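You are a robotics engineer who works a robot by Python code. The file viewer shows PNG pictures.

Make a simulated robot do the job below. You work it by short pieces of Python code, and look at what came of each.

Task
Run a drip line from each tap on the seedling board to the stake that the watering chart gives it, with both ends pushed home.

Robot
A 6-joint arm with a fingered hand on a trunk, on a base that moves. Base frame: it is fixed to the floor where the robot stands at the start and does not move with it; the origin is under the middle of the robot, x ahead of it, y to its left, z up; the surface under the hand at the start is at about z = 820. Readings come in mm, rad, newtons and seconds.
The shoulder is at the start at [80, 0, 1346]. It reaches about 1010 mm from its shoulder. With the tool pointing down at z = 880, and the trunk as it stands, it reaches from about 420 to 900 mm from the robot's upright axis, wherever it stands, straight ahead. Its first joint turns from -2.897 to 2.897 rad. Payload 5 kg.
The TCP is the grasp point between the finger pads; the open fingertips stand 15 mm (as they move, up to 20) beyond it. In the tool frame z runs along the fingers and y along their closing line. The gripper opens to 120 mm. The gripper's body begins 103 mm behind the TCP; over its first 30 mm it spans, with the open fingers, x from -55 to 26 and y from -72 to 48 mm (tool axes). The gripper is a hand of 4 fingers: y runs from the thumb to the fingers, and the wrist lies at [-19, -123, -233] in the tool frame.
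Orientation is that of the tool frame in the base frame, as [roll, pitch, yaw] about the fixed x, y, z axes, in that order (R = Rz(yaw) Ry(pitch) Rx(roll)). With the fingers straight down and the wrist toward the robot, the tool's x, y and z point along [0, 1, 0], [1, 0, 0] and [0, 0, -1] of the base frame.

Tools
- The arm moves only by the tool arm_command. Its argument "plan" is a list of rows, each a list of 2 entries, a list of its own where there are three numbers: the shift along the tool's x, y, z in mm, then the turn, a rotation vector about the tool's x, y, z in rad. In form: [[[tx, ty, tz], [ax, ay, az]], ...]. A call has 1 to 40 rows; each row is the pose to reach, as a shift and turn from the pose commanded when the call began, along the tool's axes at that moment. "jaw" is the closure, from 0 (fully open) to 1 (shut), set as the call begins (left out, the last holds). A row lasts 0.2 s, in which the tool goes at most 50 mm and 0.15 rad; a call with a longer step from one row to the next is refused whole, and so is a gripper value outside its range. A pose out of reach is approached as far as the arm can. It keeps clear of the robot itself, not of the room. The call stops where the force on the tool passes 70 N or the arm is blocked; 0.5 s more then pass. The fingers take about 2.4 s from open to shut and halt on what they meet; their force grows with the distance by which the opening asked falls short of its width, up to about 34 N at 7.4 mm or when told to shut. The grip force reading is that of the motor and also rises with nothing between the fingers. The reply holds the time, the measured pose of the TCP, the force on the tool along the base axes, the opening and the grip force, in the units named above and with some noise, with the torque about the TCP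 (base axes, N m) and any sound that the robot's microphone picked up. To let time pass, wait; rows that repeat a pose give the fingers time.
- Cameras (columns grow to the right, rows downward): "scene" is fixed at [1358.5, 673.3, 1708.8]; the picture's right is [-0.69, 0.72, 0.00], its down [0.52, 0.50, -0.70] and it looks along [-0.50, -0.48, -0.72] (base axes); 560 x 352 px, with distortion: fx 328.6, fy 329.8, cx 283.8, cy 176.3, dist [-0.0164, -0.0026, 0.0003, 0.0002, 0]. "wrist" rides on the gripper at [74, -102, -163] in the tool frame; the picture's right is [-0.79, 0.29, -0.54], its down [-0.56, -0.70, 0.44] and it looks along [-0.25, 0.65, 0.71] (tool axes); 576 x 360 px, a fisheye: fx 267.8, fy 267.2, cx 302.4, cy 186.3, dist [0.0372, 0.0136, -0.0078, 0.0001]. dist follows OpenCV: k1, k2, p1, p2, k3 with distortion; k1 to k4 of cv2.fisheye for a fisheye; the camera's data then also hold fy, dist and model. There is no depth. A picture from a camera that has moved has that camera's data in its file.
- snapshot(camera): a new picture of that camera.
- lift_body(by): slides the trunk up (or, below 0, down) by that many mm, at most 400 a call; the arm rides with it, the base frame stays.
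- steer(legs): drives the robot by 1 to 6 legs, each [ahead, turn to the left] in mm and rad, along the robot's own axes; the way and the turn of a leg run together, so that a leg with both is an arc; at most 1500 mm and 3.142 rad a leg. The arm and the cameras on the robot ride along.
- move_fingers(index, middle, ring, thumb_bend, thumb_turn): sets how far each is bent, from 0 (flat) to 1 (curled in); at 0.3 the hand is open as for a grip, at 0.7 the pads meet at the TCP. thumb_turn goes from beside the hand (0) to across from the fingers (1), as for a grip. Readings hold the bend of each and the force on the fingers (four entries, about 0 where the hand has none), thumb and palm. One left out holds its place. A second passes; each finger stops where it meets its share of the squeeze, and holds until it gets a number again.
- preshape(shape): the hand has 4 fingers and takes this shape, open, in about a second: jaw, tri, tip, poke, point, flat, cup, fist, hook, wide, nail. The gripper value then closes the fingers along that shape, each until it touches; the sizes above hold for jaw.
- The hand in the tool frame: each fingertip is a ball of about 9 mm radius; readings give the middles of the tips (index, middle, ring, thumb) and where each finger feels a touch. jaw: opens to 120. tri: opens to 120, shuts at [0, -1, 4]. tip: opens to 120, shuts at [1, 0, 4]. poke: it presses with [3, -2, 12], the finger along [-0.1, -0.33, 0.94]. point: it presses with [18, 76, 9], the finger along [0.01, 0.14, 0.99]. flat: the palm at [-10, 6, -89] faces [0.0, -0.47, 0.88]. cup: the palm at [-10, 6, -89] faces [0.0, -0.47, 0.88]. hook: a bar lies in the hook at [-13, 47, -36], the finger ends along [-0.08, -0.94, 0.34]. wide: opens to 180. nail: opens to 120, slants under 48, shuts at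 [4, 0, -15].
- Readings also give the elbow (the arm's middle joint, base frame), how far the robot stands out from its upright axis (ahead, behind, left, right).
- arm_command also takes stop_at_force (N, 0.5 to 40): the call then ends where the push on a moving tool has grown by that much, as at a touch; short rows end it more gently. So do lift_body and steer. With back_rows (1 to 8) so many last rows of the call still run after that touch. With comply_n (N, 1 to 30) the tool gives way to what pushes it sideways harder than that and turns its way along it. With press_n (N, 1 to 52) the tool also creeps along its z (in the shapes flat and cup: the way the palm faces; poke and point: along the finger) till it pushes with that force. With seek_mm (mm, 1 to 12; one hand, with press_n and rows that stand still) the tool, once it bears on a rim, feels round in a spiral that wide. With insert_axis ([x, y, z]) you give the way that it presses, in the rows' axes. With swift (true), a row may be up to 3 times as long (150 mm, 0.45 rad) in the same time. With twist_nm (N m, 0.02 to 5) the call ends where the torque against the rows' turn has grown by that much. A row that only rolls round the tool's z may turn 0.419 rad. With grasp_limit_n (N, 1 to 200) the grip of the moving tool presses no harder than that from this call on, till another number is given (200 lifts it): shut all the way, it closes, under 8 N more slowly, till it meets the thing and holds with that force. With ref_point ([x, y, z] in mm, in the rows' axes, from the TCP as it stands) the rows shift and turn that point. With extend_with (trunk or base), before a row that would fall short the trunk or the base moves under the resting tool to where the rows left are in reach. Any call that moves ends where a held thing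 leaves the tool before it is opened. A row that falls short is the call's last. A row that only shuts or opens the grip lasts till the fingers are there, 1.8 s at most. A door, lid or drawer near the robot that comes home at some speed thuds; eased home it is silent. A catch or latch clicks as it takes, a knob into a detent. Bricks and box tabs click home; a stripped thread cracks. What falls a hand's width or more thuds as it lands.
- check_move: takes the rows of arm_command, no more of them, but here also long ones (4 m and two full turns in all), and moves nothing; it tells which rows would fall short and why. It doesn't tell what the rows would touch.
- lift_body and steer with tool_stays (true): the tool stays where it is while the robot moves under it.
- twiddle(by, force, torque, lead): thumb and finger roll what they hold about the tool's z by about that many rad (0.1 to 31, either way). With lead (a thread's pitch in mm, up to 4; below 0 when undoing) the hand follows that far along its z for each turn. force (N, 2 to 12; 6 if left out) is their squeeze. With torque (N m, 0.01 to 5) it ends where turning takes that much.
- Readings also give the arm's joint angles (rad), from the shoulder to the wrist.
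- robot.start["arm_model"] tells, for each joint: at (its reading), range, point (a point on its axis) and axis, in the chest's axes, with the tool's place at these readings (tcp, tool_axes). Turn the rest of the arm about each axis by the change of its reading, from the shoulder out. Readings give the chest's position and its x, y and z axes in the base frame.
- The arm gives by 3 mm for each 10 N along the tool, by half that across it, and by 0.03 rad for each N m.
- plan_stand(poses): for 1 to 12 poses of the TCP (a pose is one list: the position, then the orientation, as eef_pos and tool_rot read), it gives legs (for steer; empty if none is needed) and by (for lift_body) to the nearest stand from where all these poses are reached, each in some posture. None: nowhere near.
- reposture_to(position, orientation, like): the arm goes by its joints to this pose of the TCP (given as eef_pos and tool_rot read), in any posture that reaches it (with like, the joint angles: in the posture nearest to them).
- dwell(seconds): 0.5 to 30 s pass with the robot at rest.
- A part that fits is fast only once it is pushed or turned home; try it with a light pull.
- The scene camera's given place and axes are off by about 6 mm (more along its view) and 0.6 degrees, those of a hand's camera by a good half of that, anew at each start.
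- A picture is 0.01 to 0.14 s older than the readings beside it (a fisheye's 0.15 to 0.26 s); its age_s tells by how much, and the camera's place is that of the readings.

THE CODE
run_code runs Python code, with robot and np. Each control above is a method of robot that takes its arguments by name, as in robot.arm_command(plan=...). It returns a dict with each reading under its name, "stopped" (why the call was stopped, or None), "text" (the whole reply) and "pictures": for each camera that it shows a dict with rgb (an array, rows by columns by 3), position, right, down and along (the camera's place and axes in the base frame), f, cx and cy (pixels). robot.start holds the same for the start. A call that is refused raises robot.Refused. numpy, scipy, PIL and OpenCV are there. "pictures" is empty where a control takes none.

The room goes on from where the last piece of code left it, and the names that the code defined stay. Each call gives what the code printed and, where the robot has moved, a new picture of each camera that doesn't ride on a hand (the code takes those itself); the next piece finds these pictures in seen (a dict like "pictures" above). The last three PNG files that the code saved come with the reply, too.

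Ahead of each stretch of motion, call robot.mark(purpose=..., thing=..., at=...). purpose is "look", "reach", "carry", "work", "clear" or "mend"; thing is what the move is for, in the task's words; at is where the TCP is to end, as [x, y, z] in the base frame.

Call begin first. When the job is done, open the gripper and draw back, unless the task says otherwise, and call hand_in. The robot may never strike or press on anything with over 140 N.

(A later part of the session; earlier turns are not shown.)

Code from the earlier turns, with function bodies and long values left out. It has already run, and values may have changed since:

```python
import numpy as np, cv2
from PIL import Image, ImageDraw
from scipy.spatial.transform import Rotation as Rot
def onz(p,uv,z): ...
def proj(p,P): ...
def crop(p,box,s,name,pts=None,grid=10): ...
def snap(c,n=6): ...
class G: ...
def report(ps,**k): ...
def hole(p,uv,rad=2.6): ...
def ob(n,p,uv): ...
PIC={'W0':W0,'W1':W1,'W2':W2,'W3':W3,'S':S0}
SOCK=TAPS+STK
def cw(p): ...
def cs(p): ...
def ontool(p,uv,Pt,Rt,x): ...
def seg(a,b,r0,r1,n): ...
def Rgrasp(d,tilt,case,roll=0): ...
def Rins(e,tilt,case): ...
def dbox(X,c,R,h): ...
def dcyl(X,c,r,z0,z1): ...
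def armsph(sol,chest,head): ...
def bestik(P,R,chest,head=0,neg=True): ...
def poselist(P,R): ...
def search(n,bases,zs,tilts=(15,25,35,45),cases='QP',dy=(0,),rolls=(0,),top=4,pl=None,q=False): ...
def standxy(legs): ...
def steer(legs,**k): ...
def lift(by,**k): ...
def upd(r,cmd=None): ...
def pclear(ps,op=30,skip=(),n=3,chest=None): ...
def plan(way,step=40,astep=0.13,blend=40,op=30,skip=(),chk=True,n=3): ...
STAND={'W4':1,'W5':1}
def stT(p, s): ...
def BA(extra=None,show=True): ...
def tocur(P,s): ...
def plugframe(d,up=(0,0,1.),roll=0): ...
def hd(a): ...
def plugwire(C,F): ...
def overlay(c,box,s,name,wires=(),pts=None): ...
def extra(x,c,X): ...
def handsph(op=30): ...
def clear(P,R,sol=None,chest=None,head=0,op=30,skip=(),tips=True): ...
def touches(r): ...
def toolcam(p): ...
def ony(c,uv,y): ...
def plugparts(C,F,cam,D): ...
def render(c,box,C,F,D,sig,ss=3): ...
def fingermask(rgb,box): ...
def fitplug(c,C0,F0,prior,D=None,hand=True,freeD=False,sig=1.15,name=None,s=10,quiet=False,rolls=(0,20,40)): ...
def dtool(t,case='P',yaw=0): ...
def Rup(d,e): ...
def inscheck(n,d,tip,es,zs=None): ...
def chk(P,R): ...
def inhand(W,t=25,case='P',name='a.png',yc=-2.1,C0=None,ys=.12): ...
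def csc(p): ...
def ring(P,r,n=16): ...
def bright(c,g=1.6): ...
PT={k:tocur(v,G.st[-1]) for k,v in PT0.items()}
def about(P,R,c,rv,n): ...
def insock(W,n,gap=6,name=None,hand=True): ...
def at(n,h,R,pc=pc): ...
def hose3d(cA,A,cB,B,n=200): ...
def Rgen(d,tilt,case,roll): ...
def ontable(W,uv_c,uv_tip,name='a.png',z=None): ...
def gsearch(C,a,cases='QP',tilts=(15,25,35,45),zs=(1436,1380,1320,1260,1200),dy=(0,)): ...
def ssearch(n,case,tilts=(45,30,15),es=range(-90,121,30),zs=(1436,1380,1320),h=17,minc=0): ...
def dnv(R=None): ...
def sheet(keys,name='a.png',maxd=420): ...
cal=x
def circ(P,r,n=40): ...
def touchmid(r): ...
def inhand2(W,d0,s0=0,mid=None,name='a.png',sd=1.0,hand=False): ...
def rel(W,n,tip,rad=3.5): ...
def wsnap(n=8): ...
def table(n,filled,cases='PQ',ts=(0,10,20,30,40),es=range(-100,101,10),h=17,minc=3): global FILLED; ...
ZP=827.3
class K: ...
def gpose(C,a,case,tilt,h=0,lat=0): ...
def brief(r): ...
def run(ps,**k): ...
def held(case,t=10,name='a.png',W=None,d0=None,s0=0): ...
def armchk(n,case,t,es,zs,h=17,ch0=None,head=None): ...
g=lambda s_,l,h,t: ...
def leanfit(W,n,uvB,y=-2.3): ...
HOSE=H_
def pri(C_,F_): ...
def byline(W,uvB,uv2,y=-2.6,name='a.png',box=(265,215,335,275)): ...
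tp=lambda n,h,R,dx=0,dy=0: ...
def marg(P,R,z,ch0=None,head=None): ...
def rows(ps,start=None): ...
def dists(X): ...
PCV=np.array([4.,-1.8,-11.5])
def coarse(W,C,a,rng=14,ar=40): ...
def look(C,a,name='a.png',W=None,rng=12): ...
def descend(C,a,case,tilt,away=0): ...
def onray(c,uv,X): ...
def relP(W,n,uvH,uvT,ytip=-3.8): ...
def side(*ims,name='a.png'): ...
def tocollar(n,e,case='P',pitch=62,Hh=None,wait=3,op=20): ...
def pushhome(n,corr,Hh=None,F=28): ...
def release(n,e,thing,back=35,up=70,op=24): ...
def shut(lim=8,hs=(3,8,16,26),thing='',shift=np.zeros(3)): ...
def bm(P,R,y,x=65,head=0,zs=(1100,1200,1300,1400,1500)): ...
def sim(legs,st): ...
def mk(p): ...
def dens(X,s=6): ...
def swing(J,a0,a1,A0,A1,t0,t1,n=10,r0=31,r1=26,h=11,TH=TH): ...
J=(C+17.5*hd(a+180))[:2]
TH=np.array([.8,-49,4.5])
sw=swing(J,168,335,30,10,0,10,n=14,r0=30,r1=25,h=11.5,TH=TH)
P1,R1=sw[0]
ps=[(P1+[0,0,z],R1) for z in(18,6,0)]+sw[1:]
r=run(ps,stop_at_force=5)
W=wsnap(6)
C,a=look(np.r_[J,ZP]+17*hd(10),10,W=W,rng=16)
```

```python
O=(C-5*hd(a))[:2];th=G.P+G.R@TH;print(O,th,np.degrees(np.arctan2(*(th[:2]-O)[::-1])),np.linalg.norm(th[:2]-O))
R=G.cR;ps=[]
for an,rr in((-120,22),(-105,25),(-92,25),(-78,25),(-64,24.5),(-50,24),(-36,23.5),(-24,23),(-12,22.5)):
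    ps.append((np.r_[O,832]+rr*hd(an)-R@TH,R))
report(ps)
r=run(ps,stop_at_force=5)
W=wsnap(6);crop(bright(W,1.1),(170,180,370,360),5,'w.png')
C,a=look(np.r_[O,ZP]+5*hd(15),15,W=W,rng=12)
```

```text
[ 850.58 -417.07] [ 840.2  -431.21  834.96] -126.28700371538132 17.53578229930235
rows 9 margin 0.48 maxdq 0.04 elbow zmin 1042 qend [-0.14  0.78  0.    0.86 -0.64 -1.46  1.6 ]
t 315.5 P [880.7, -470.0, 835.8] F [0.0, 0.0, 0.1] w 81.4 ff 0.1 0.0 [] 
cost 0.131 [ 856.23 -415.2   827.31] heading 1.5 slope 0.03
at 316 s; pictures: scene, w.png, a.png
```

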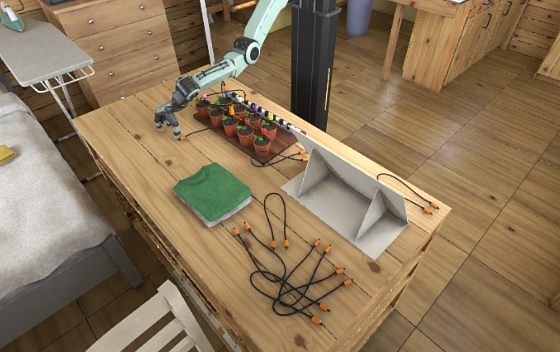

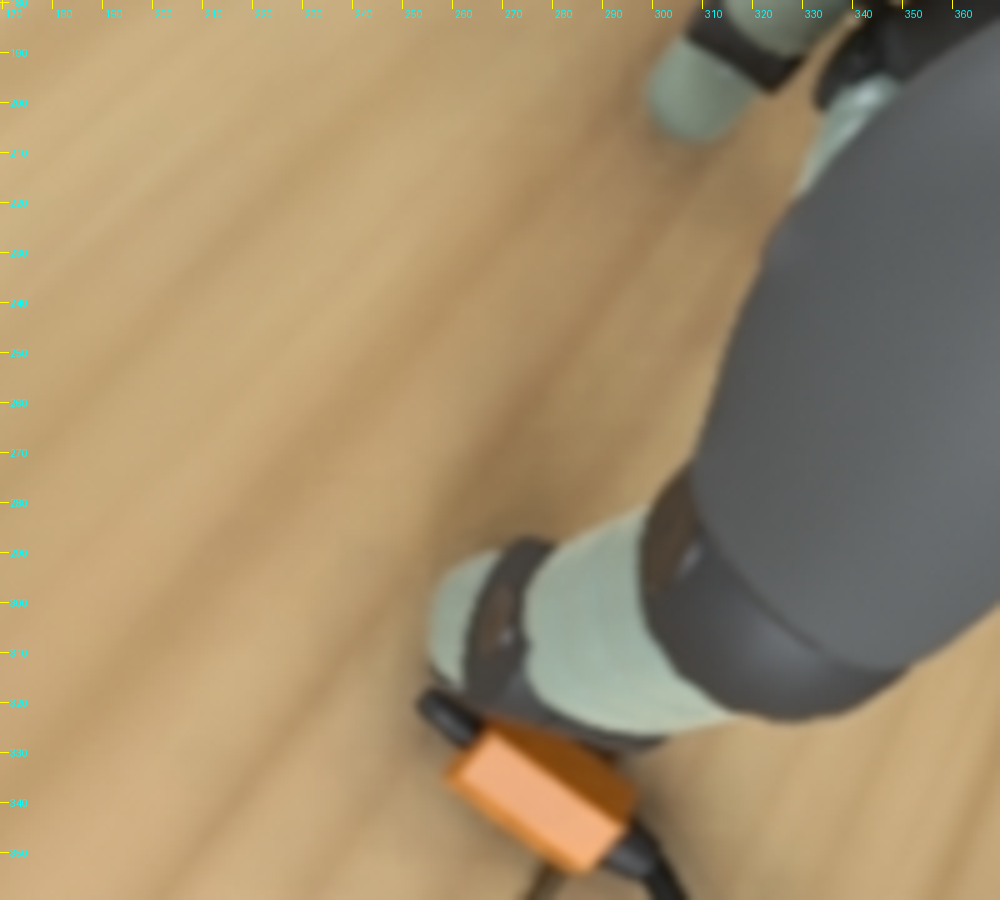

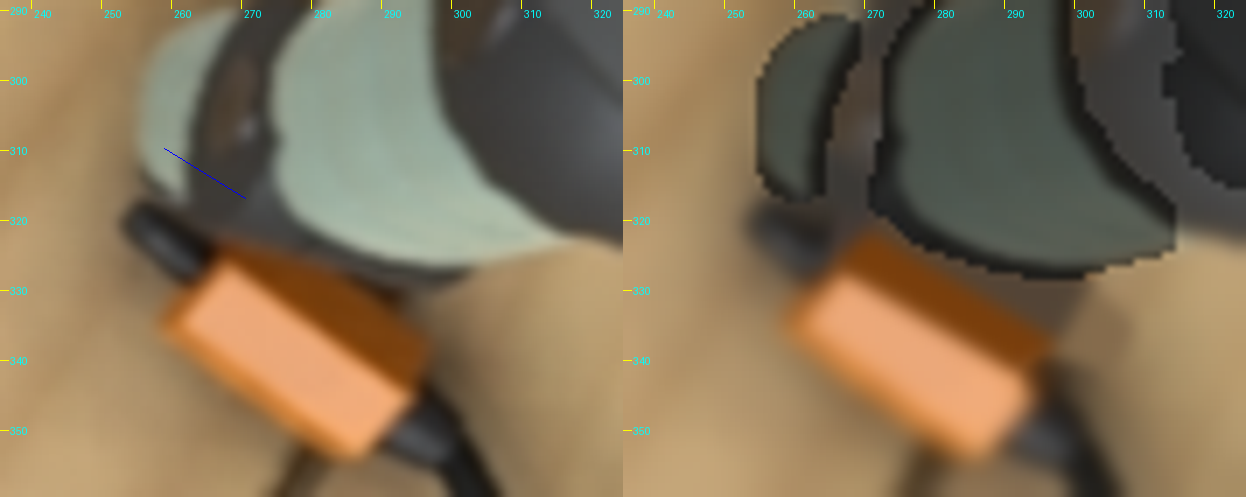

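```python
P1,R1=gpose(np.array([856,-413.]),0,'P',18,28)
print(marg(*gpose(np.array([856,-413.]),0,'P',18,0),G.chest[2]))
ps=plan([(G.cP+[2,-3,30],G.cR),(P1,R1)],step=25,blend=12,op=26,skip=('leaf',))
robot.mark(purpose='reach',thing="drip line's free plug (for tap 8)",at=gpose(np.array([856,-413.]),0,'P',18,0)[0].round().tolist())
r=run(ps[:2]);r=run(ps[2:]+[ps[-1]]*2,jaw=1-26/120)
C,a=look(np.array([856,-413,ZP]),0)
crop(bright(K.W,1.1),(200,170,400,350),5,'w.png')
```

```text
0.5
rows 5 margin 0.44 maxdq 0.12 elbow zmin 1054 qend [-0.25  0.7   0.    1.   -0.7  -1.57  1.87]
  clear [(32.7, 'h_C', 'arm', 0), (42.8, 'table', 'hand', 4), (50.4, 'h_D', 'hand', 4)]
t 316.4 P [877.9, -465.5, 863.1] F [-0.4, 0.6, -0.5] w 81.4 ff 0.0 0.0 [] 
t 317.8 P [855.3, -413.3, 843.1] F [-0.9, 0.5, 0.1] w 32.4 ff 0.0 0.0 ['mean force: [0.01, 0.09, -0.03]'] 
cost 0.067 [ 855.75 -407.    827.31] heading -0.4 slope 0.01
at 318 s; pictures: scene, a.png, w.png
```

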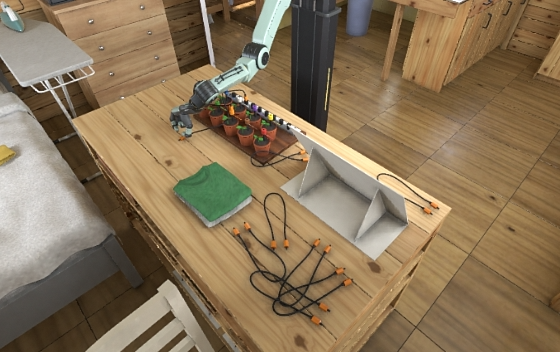

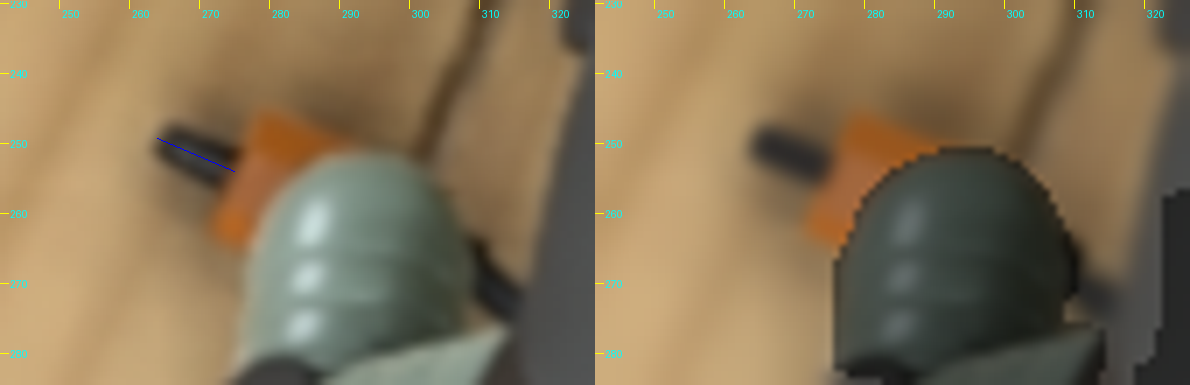

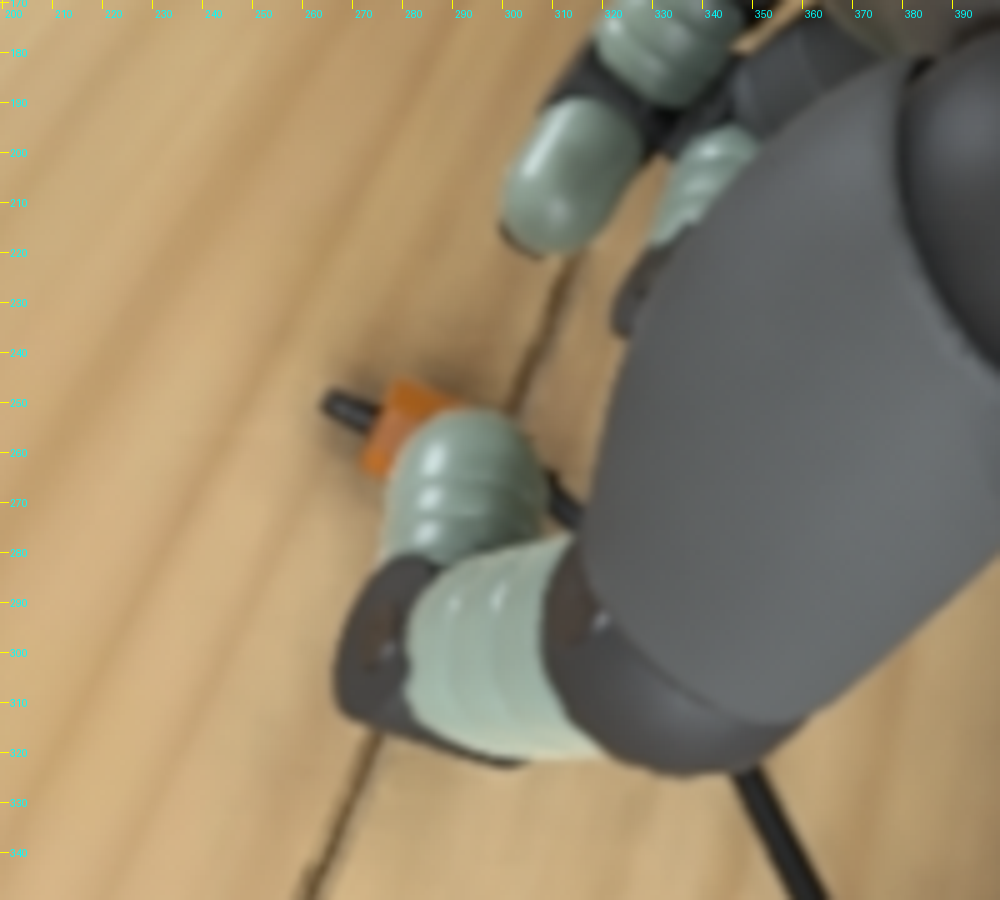

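```python
dz=descend(C,a,'P',18)
W=wsnap(6);crop(bright(W,1.2),(250,190,340,280),9,'w.png')
```

```text
t 320.2 P [854.7, -408.9, 813.9] F [-0.1, -1.1, 0.5] w 26.4 ff 0.1 1.2 ['touch: [-, -, -, [-2.0, -15.5, -7.7]]'] stopped in row 8: the force on the tool changed by as much as was aske
touch [None, None, None, array([ 850.6, -393.3,  820.6])] dz -1.2
at 320 s; pictures: scene, w.png
```

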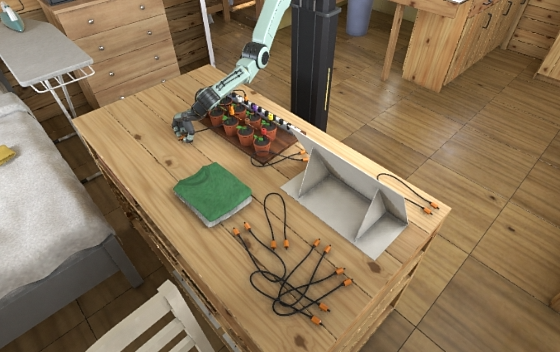

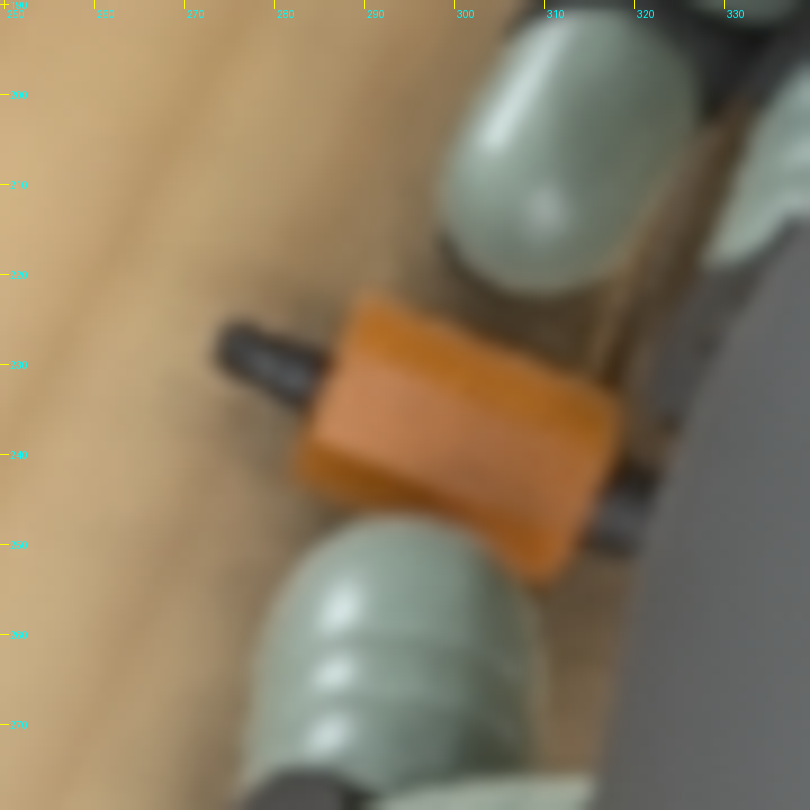

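```python
r=shut(8,(3,8,16,26),"drip line's free plug (for tap 8)")
W=wsnap(6);crop(bright(W,1.2),(250,190,340,280),9,'w.png');print(r['touch'],r['fingertips'])
```

```text
t 321.1 P [855.2, -408.8, 813.9] F [-0.4, 0.5, 2.2] w 26.5 ff 0.1 3.7 ['mean force: [0.61, -0.46, 2.73]', 'touch: [-, -, -, [-2.4, -18.2, -6.7]]'] 
t 322.4 P [855.3, -409.7, 814.2] F [-0.2, 0.0, 2.3] w 11.6 ff 3.9 5.5 ['mean force: [-0.28, 0.65, 2.71]', 'touch: [[3.8, 6.2, -12.6], -, -, [1.1, -11.2, -12.3]]'] 
t 323.7 P [857.5, -409.8, 838.7] F [0.6, 0.4, -0.7] w 6.8 ff 2.9 2.7 ['touch: [[2.1, 4.2, -9.5], -, -, [5.3, -10.7, -9.7]]'] 
[[2.1, 4.2, -9.5], None, None, [5.3, -10.7, -9.7]] [[5.7, 11.1, -13.5], [-10.7, -3.7, -64.5], [-33.1, -7.0, -73.1], [3.1, -16.6, -16.7]]
at 324 s; pictures: scene, w.png
```

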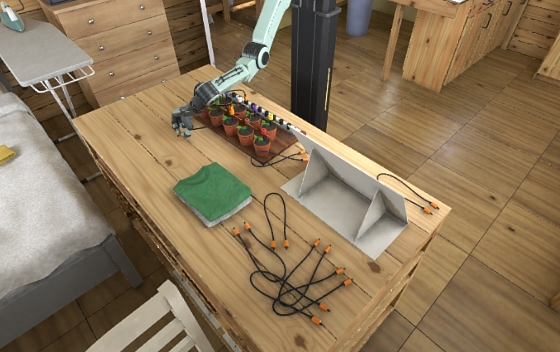

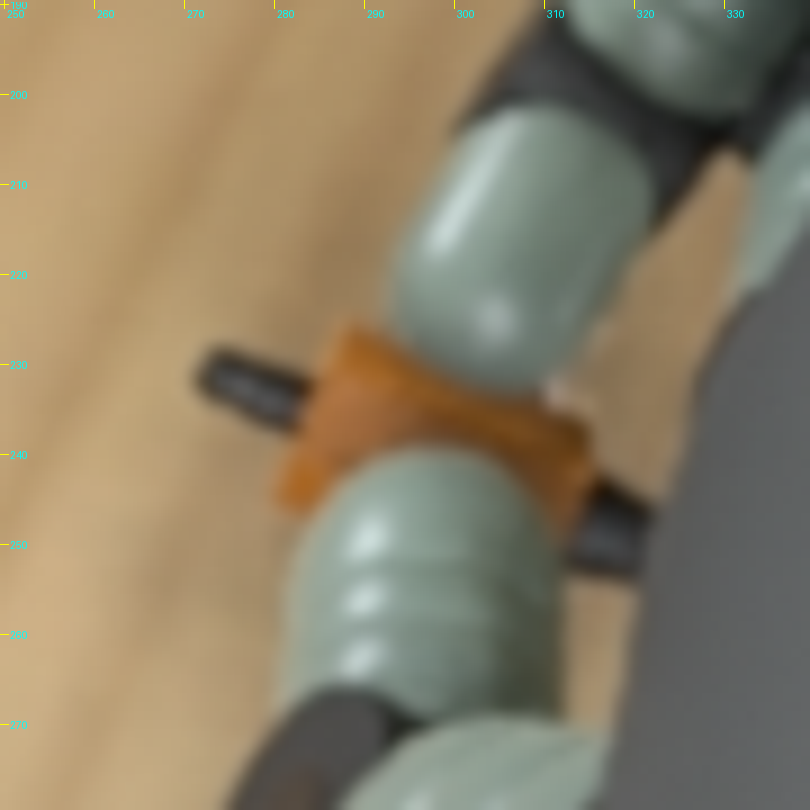

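```python
def hp(X,a,t=18,case='P'):
    R=Rgrasp(a,t,case);return (np.array(X,float)-R@PCV,R)
way=[hp((868,-335,885),15),hp((878,-262,915),35),hp((858,-180,945),55),hp((800,-112,985),72)]
ps=plan(way,step=22,astep=.1,blend=40,op=10,skip=('leaf','h_C'))
robot.mark(purpose='mend',thing="drip line (hose hooked round the orange stake)",at=ps[-1][0].round().tolist())
r=run(ps)
W=wsnap(6);S=snap('scene',10)
Image.fromarray(np.clip(W['rgb'],0,255).astype(np.uint8)).resize((1152,720),Image.LANCZOS).save('w.png');crop(bright(S,1.3),(190,70,280,145),12,'s.png')
```

```text
rows 17 margin 0.45 maxdq 0.08 elbow zmin 1038 qend [-0.52  0.64  0.    1.5  -0.27 -1.48  0.85]
  clear [(43.6, 'table', 'hand', 0), (48.3, 'h_D', 'arm', 0), (48.7, 'orange', 'arm', 0)]
t 327.6 P [798.0, -113.0, 972.4] F [-0.3, -0.9, -1.1] w 6.7 ff 3.1 2.8 ['touch: [[1.5, 3.9, -8.8], -, -, [3.8, -10.3, -10.0]]']
at 328 s; pictures: scene, w.png, s.png
```

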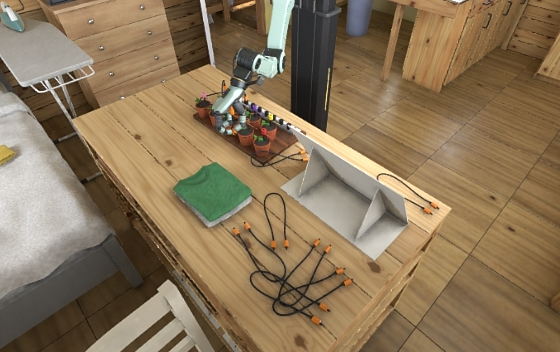

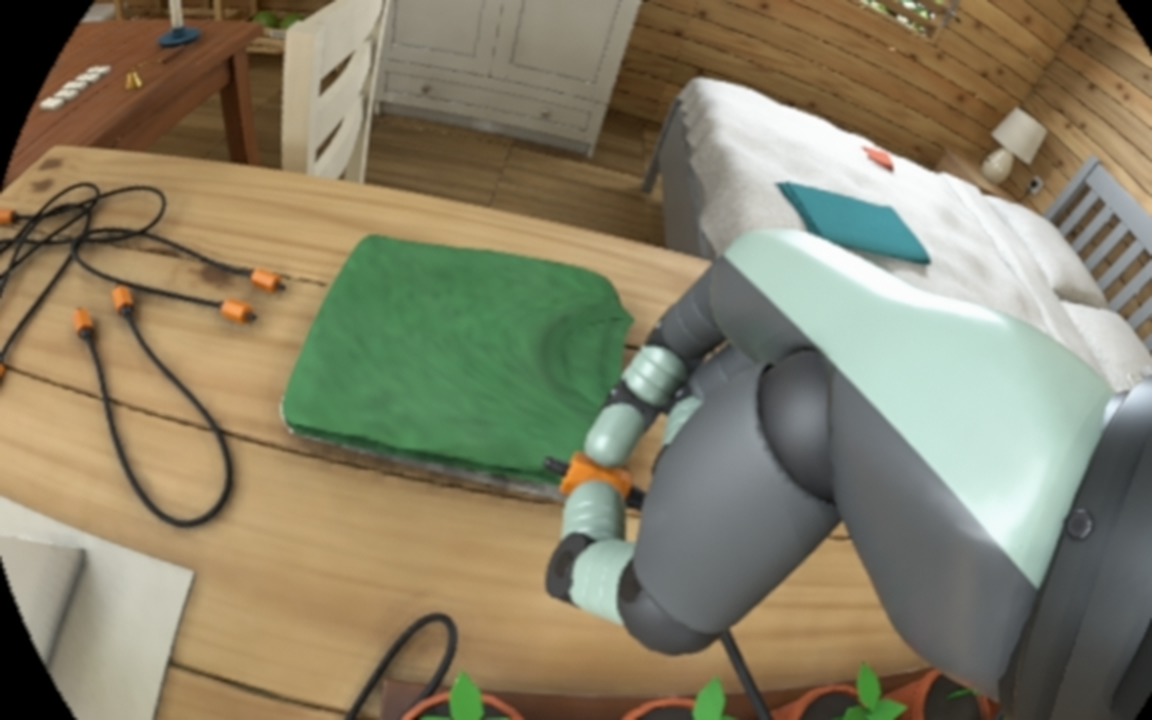

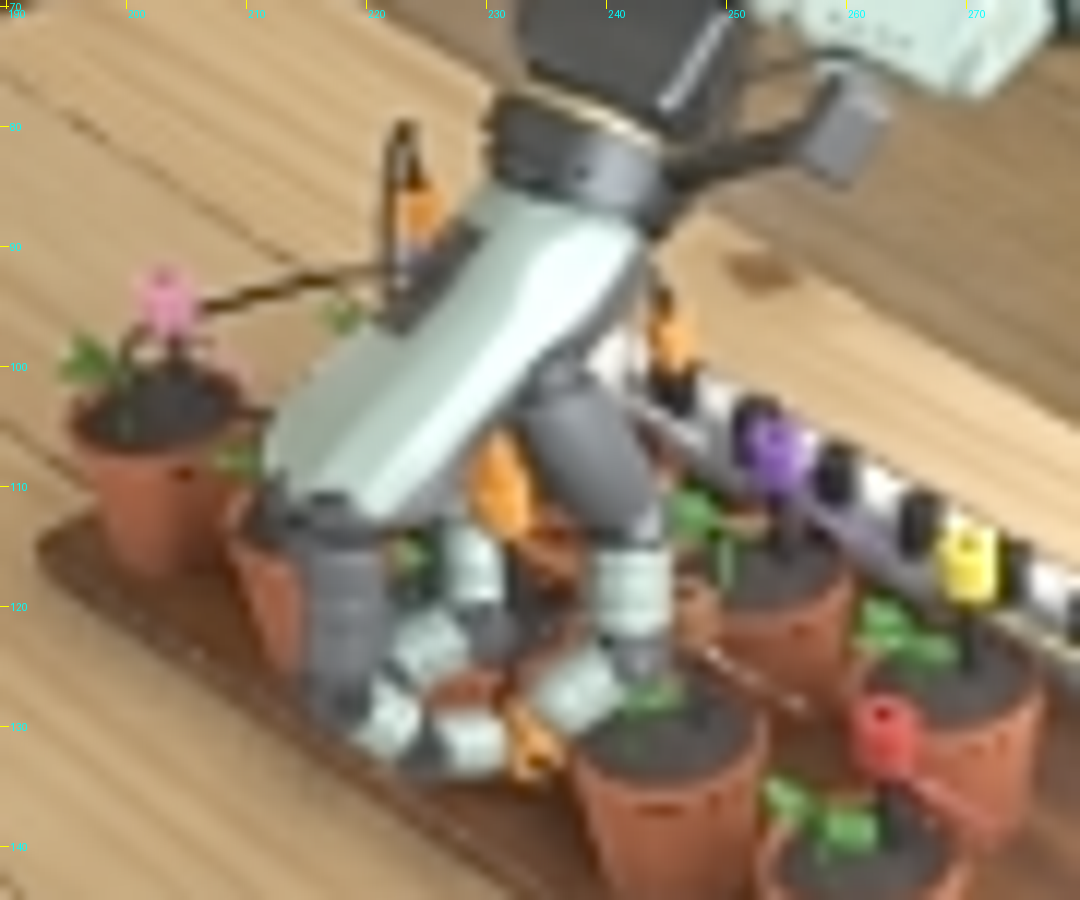

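```python
def hq(X,a,dn,t=18):
    d=np.cos(np.radians(dn))*hd(a)+[0,0,-np.sin(np.radians(dn))];R=Rgen(d,t,'P',0);return (np.array(X,float)-R@PCV,R)
print(np.allclose(hq((0,0,0),72,0)[1],Rgrasp(72,18,'P'),atol=1e-6),np.round(Rot.from_matrix(hq((0,0,0),200,89.9)[1].T@Rins(20,18,'P')).magnitude(),3))
way=[hq((745,-105,1030),95,8),hq((690,-135,1095),125,22)]
ps=plan(way,step=20,astep=.1,blend=40,op=10,skip=('leaf','h_C'))
r=run(ps)
W=wsnap(6);S=snap('scene',10)
Image.fromarray(np.clip(W['rgb'],0,255).astype(np.uint8)).resize((1152,720),Image.LANCZOS).save('w.png');crop(bright(S,1.3),(190,60,280,135),12,'s.png')
```

```text
True 0.002
rows 12 margin 0.08 maxdq 0.10 elbow zmin 1036 qend [-0.49  0.69  0.    1.89  0.03 -1.93 -0.14]
  clear [(80.3, 'red', 'hand', 1), (94.0, 'brown', 'hand', 2), (99.0, 'table', 'hand', 0)]
t 330.3 P [692.9, -138.8, 1082.5] F [-0.3, -0.2, -1.3] w 6.7 ff 3.3 2.8 ['touch: [[1.5, 4.3, -9.1], -, -, [5.3, -9.6, -9.8]]']
at 330 s; pictures: scene, w.png, s.png
```

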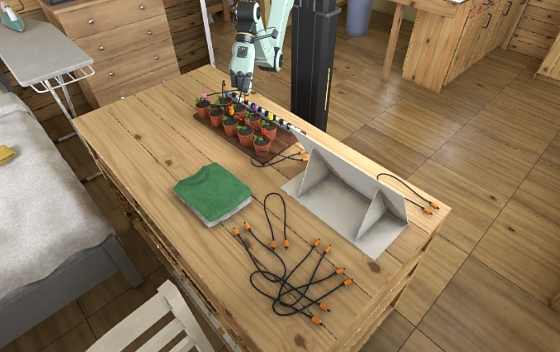

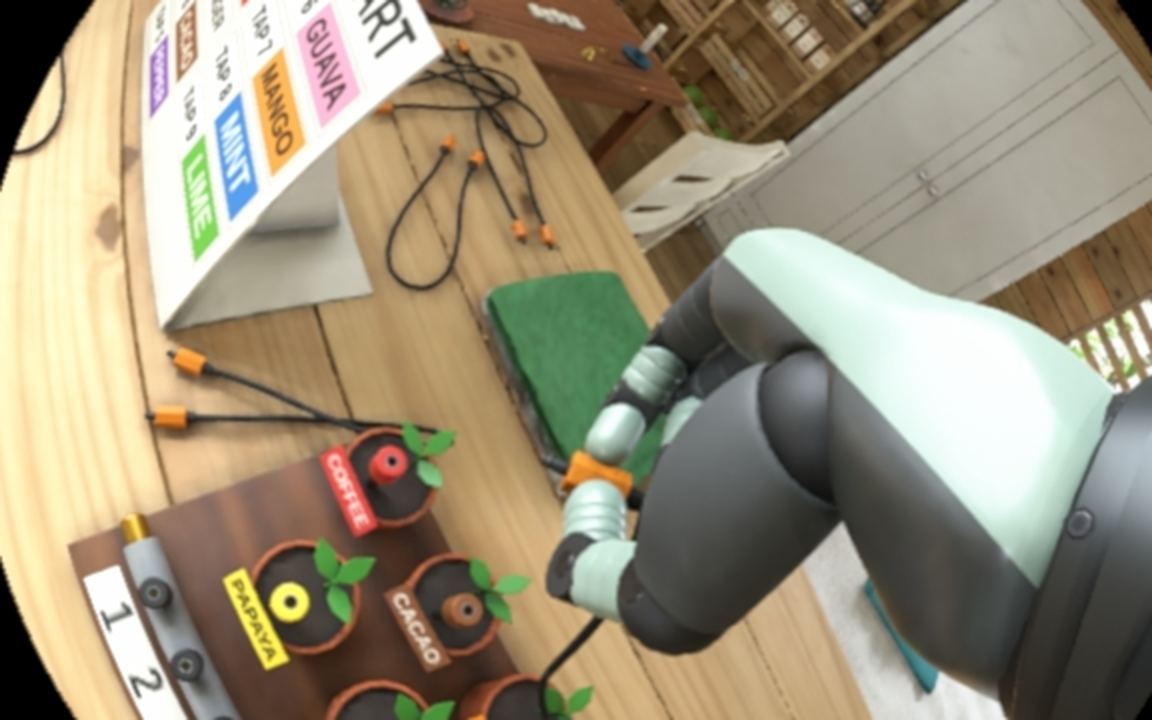

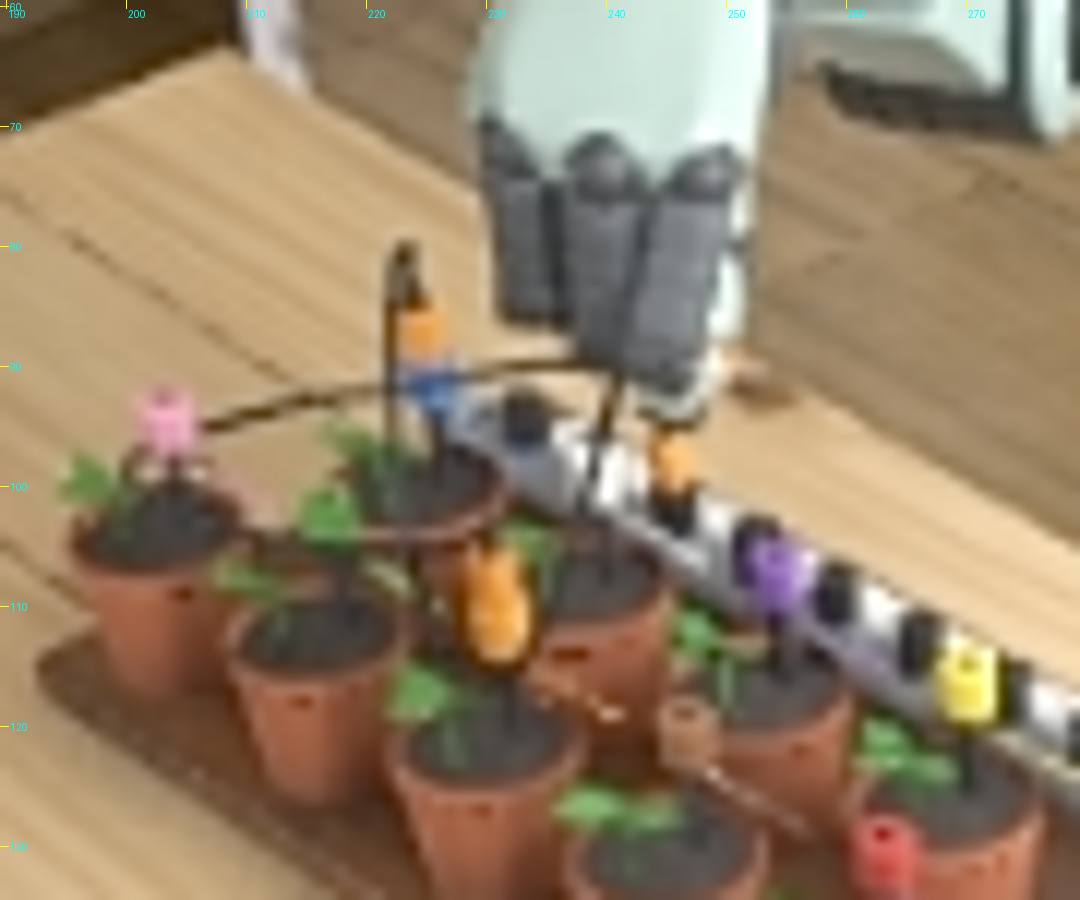

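```python
W=wsnap(16);S=snap('scene',30)
crop(bright(W,1.5),(215,295,325,360),10,'w.png');crop(bright(S,1.9),(215,85,250,127),26,'s.png')
c=cw(W)
for n in('red','brown','yellow','orange','t1','t2'): print(n,proj(c,PT[n]).round(1),proj(csc(S),PT[n]).round(1))
```

```text
red [195.3 227.3] [263.2 129. ]
brown [230.2 301.7] [246.6 119. ]
yellow [142.7 294.8] [270.2 114.6]
orange [268.7 369.9] [231.1 109.6]
t1 [ 75.6 288.4] [288.5 123.6]
t2 [ 90.1 324.8] [280.8 119.3]
at 330 s; pictures: w.png, s.png
```

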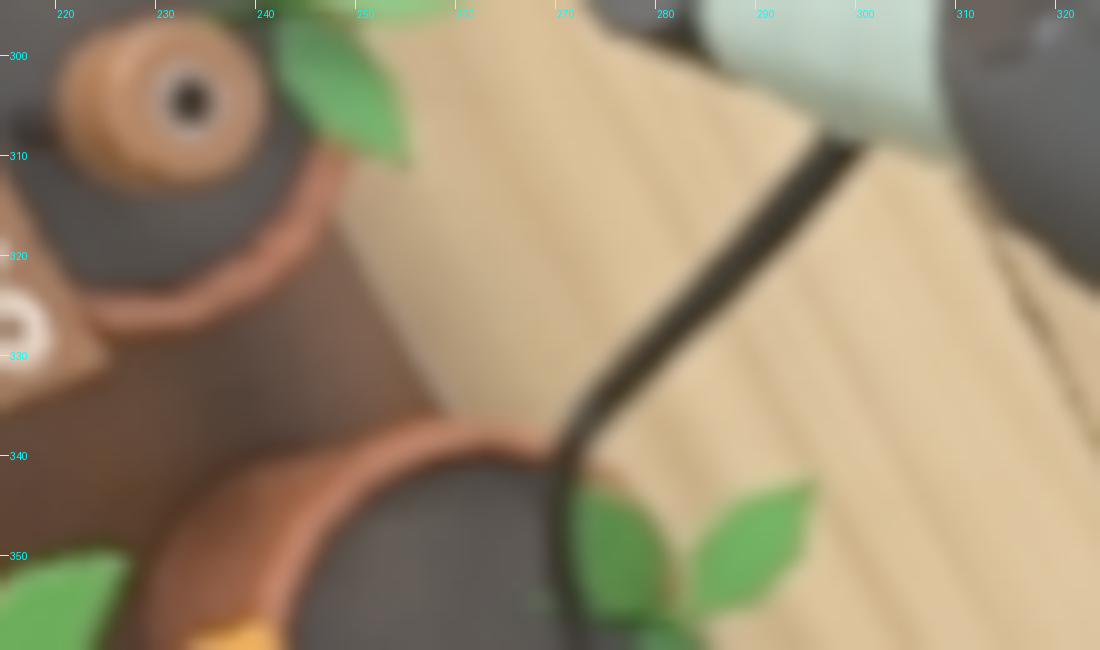

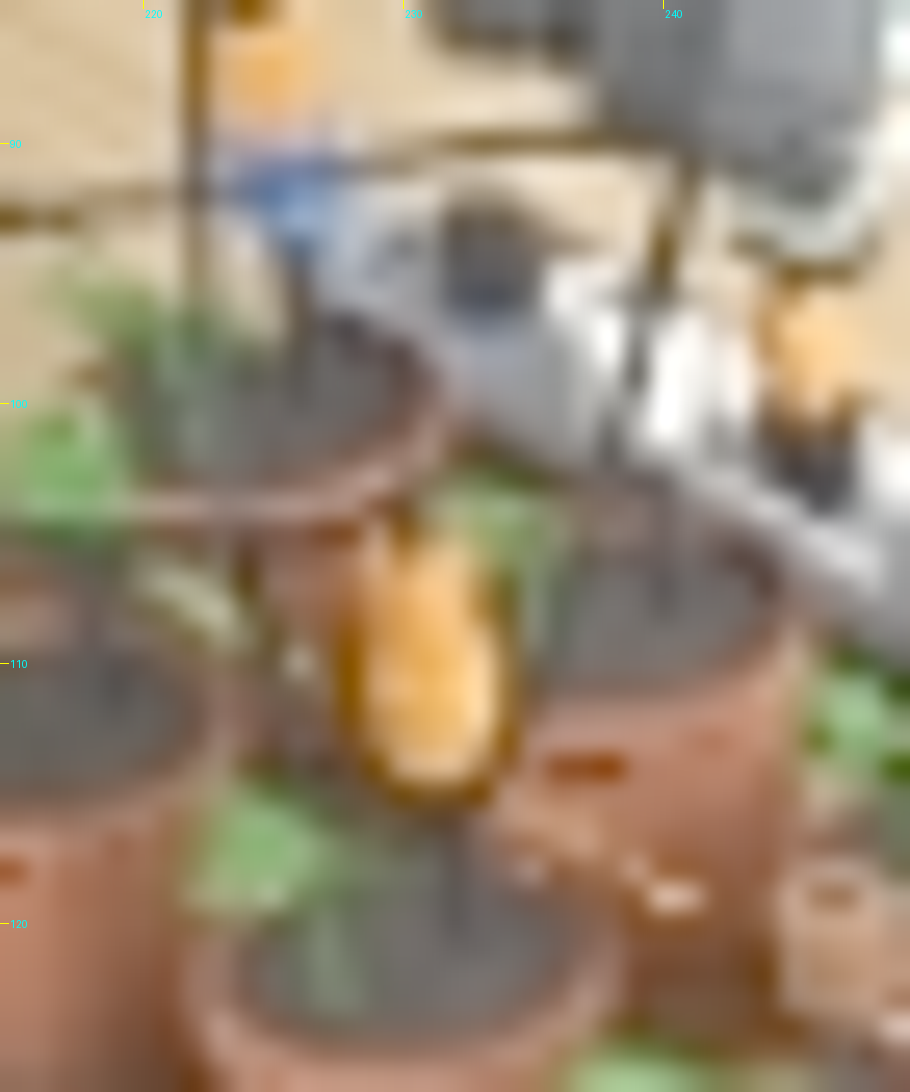

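```python
print(STAND,list(PIC.keys()),G.st)
c=cw(W)
hs={}
for n,u in(('red',(196,231)),('brown',(233.6,304.6)),('yellow',(144.5,301)),('t1',(77.5,296.5)),('t2',(93.5,332))):
    h=hole(W,np.array(u,float),2.5);hs[n]=h;print(n,h.round(1),(onz(c,h,PT[n][2])-PT[n]).round(1))
PIC['m2a']=W;STAND['m2a']=2
for n,h in hs.items(): ob(n,'m2a',h)
x,X_=BA(show=False)
```

```text
{'W4': 1, 'W5': 1, 'W21': 1, 'W13': 1, 'W19': 1, 'W38': 1, 'W41': 1, 'W43': 1, 'W45': 1, 'W46': 1, 'W47': 1, 'W48': 1, 'W49': 1, 'W57': 1, 'W59': 1} ['W0', 'W1', 'W2', 'W3', 'S', 'W4', 'W5', 'W21', 'W13', 'W19', 'W38', 'W41', 'W43', 'W45', 'W46', 'W47', 'W48', 'W49', 'W57', 'W59'] [[-0.84 -1.49 -1.66]]
red [195.6 230.2] [-1.1 -3.4  0. ]
brown [233.6 304.7] [ 2. -5.  0.]
yellow [144.9 300.5] [-0.4 -6.1  0. ]
t1 [ 76.3 296. ] [-2.5 -8.5  0. ]
t2 [ 92.3 332.5] [-1.4 -9.   0. ]
scene [-3.92 -2.46 -7.43  7.27  9.05 13.62] wrist [ 4.22  0.38  3.89  4.21 -0.3   7.77] [0.41 0.4  0.54 1.45 1.18 0.9 ] z [881.22 944.02 828.42] [0.46 0.44 0.77] stands [ -0.53  -1.57  -1.35  -4.08   4.8  -29.66] [0.45 0.48 1.31 0.92 0.77 2.83]
at 330 s; pictures: none, as the robot has not moved
```

```python
def apply(x,X_):
    global cal
    old={n:PT[n].copy() for n in PT}
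    cal=x
    for n in PT:
        if n in X_: PT[n]=tocur(X_[n],G.st[-1])
    A=np.array([old[n][:2] for n in SOCK]);B=np.array([PT[n][:2] for n in SOCK]);a0,b0=A.mean(0),B.mean(0)
    Hm=(A-a0).T@(B-b0);th=np.arctan2(Hm[0,1]-Hm[1,0],Hm[0,0]+Hm[1,1]);R2=np.array([[np.cos(th),-np.sin(th)],[np.sin(th),np.cos(th)]])
    for k in HOSE: HOSE[k]=np.c_[(HOSE[k][:,:2]-a0)@R2.T+b0,HOSE[k][:,2]]
    print('moved',(b0-a0).round(1),'rot %.3f'%th)
apply(x,X_);print({n:PT[n].round(1).tolist() for n in SOCK})
hose3d(cw(W),[(298,310),(290,319),(282,327),(275,334),(271.5,340),(270.5,346),(271,353),(272.3,359)],csc(S),[(243,80),(241.5,90),(240,94),(239,98),(238,102),(236.5,107),(235,112),(233,115.5),(230,117),(227,114),(224,106),(222,96)])
```

```text
moved [ 3.6 -6.8] rot 0.029
{'t1': [524.7, -94.5, 881.2], 't2': [525.8, -139.4, 881.2], 't3': [526.9, -184.4, 881.2], 't4': [528.0, -229.3, 881.2], 't5': [529.1, -274.3, 881.2], 't6': [530.2, -319.3, 881.2], 't7': [531.3, -364.2, 881.2], 't8': [532.4, -409.2, 881.2], 't9': [533.5, -454.1, 881.2], 'yellow': [594.8, -130.2, 944.0], 'red': [679.3, -80.3, 944.0], 'white': [599.3, -320.0, 944.0], 'brown': [681.5, -175.6, 944.0], 'purple': [597.2, -225.1, 944.0], 'pink': [687.9, -460.2, 944.0], 'orange': [683.5, -270.5, 944.0], 'blue': [601.7, -415.2, 944.0], 'green': [685.7, -365.4, 944.0]}
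[298. 310.] [(np.float64(2.0), [688.0, -192.0, 1052.0]), (np.float64(8.7), [739.0, -217.0, 972.0])]
[290. 319.] [(np.float64(2.9), [688.0, -200.0, 1034.0]), (np.float64(8.4), [730.0, -224.0, 960.0])]
[282. 327.] [(np.float64(3.9), [688.0, -209.0, 1012.0]), (np.float64(8.1), [722.0, -230.0, 948.0])]
[275. 334.] [(np.float64(4.9), [690.0, -219.0, 987.0]), (np.float64(7.5), [711.0, -234.0, 943.0])]
[271.5 340. ] [(np.float64(5.1), [688.0, -226.0, 976.0]), (np.float64(7.4), [705.0, -239.0, 939.0])]
[270.5 346. ] [(np.float64(4.8), [682.0, -230.0, 980.0]), (np.float64(7.6), [703.0, -247.0, 932.0])]
[271. 353.] [(np.float64(4.0), [673.0, -231.0, 993.0]), (np.float64(8.0), [703.0, -259.0, 923.0])]
[272.3 359. ] [(np.float64(3.3), [667.0, -233.0, 1003.0]), (np.float64(8.3), [700.0, -267.0, 922.0])]
at 330 s; pictures: none, as the robot has not moved
```

```python
def camat(P,R):
    tc=toolcam(K.W);c=dict(tc);c['position']=P+R@np.array(tc['position'])
    for k in('right','down','along'): c[k]=R@np.array(tc[k])
    return c
for X in((700,-235,1140),(680,-260,1150)):
  for a_,dn,roll in((125,22,0),(140,40,0),(160,40,0),(160,60,0),(180,60,0),(180,75,0),(200,85,0),(100,40,0),(120,60,0)):
    P,R=hq(X,a_,dn);c=camat(P,R)
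    print(X,a_,dn,'m',marg(P,R,G.chest[2]),'cam',c['position'].round(),[proj(c,np.array(q,float)).round().tolist() for q in((695,-310,945),(700,-267,922),(602,-415,980))])
for u in((222,96),(224,106),(227,114),(230,117)): print(u,[onz(csc(S),u,z).round().tolist() for z in(925,950,975)])
```

```text
(700, -235, 1140) 125 22 m -0.08 cam [ 577. -229. 1286.] [[235.0, 328.0], [217.0, 299.0], [229.0, 443.0]]
(700, -235, 1140) 140 40 m -0.01 cam [ 548. -234. 1256.] [[177.0, 310.0], [168.0, 275.0], [135.0, 427.0]]
(700, -235, 1140) 160 40 m -0.02 cam [ 557. -286. 1256.] [[157.0, 309.0], [160.0, 274.0], [69.0, 405.0]]
(700, -235, 1140) 160 60 m 0.17 cam [ 526. -275. 1209.] [[110.0, 277.0], [115.0, 237.0], [15.0, 386.0]]
(700, -235, 1140) 180 60 m 0.15 cam [ 551. -332. 1209.] [[91.0, 266.0], [108.0, 232.0], [-48.0, 321.0]]
(700, -235, 1140) 180 75 m 0.3 cam [ 538. -332. 1168.] [[57.0, 235.0], [77.0, 197.0], [-95.0, 303.0]]
(700, -235, 1140) 200 85 m 0.4 cam [ 579. -382. 1139.] [[24.0, 186.0], [54.0, 160.0], [-154.0, 132.0]]
(700, -235, 1140) 100 40 m -0.04 cam [ 584. -137. 1256.] [[208.0, 292.0], [181.0, 267.0], [240.0, 395.0]]
(700, -235, 1140) 120 60 m 0.16 cam [ 541. -154. 1209.] [[147.0, 274.0], [130.0, 236.0], [139.0, 398.0]]
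(680, -260, 1150) 125 22 m -0.16 cam [ 557. -254. 1296.] [[235.0, 305.0], [218.0, 278.0], [228.0, 416.0]]
(680, -260, 1150) 140 40 m -0.09 cam [ 528. -259. 1266.] [[184.0, 287.0], [176.0, 254.0], [142.0, 397.0]]
(680, -260, 1150) 160 40 m -0.1 cam [ 537. -311. 1266.] [[172.0, 291.0], [174.0, 259.0], [89.0, 379.0]]
(680, -260, 1150) 160 60 m 0.09 cam [ 506. -300. 1219.] [[126.0, 258.0], [130.0, 221.0], [36.0, 355.0]]
(680, -260, 1150) 180 60 m 0.07 cam [ 531. -357. 1219.] [[113.0, 255.0], [126.0, 225.0], [-13.0, 303.0]]
(680, -260, 1150) 180 75 m 0.22 cam [ 518. -357. 1178.] [[80.0, 224.0], [96.0, 190.0], [-57.0, 280.0]]
(680, -260, 1150) 200 85 m 0.32 cam [ 559. -407. 1149.] [[49.0, 189.0], [72.0, 165.0], [-107.0, 146.0]]
(680, -260, 1150) 100 40 m -0.11 cam [ 564. -162. 1266.] [[201.0, 268.0], [175.0, 244.0], [230.0, 373.0]]
(680, -260, 1150) 120 60 m 0.1 cam [ 521. -179. 1219.] [[150.0, 247.0], [134.0, 210.0], [137.0, 369.0]]
(222, 96) [[629.0, -407.0, 925.0], [652.0, -372.0, 950.0], [674.0, -337.0, 975.0]]
(224, 106) [[672.0, -337.0, 925.0], [693.0, -305.0, 950.0], [714.0, -272.0, 975.0]]
(227, 114) [[699.0, -282.0, 925.0], [720.0, -251.0, 950.0], [740.0, -220.0, 975.0]]
(230, 117) [[704.0, -256.0, 925.0], [724.0, -226.0, 950.0], [744.0, -196.0, 975.0]]
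at 330 s; pictures: none, as the robot has not moved
```

```python
way=[hq((700,-225,1135),158,58)]
ps=plan(way,step=15,astep=.1,blend=40,op=10,skip=('leaf','h_C'))
robot.mark(purpose='carry',thing="drip line's free plug (for tap 8)",at=ps[-1][0].round().tolist())
r=run(ps)
W=wsnap(12);S=snap('scene',16)
Image.fromarray(np.clip(W['rgb'],0,255).astype(np.uint8)).resize((1152,720),Image.LANCZOS).save('a.png');crop(bright(W,1.5),(30,200,230,360),6,'w.png');crop(bright(S,1.3),(190,60,280,135),12,'s.png')
```

```text
rows 10 margin 0.08 maxdq 0.10 elbow zmin 1021 qend [-0.38  0.57  0.    2.18  0.09 -1.84 -0.99]
  clear [(99.0, 'table', 'hand', 0), (125.8, 'h_D', 'arm', 9), (127.5, 't7', 'arm', 9)]
t 332.8 P [709.0, -228.2, 1127.1] F [0.5, -0.1, -0.6] w 6.6 ff 3.0 2.9 ['touch: [[2.7, 4.1, -10.2], -, -, [3.5, -8.9, -10.1]]']
at 333 s; pictures: scene, a.png, w.png, s.png
```

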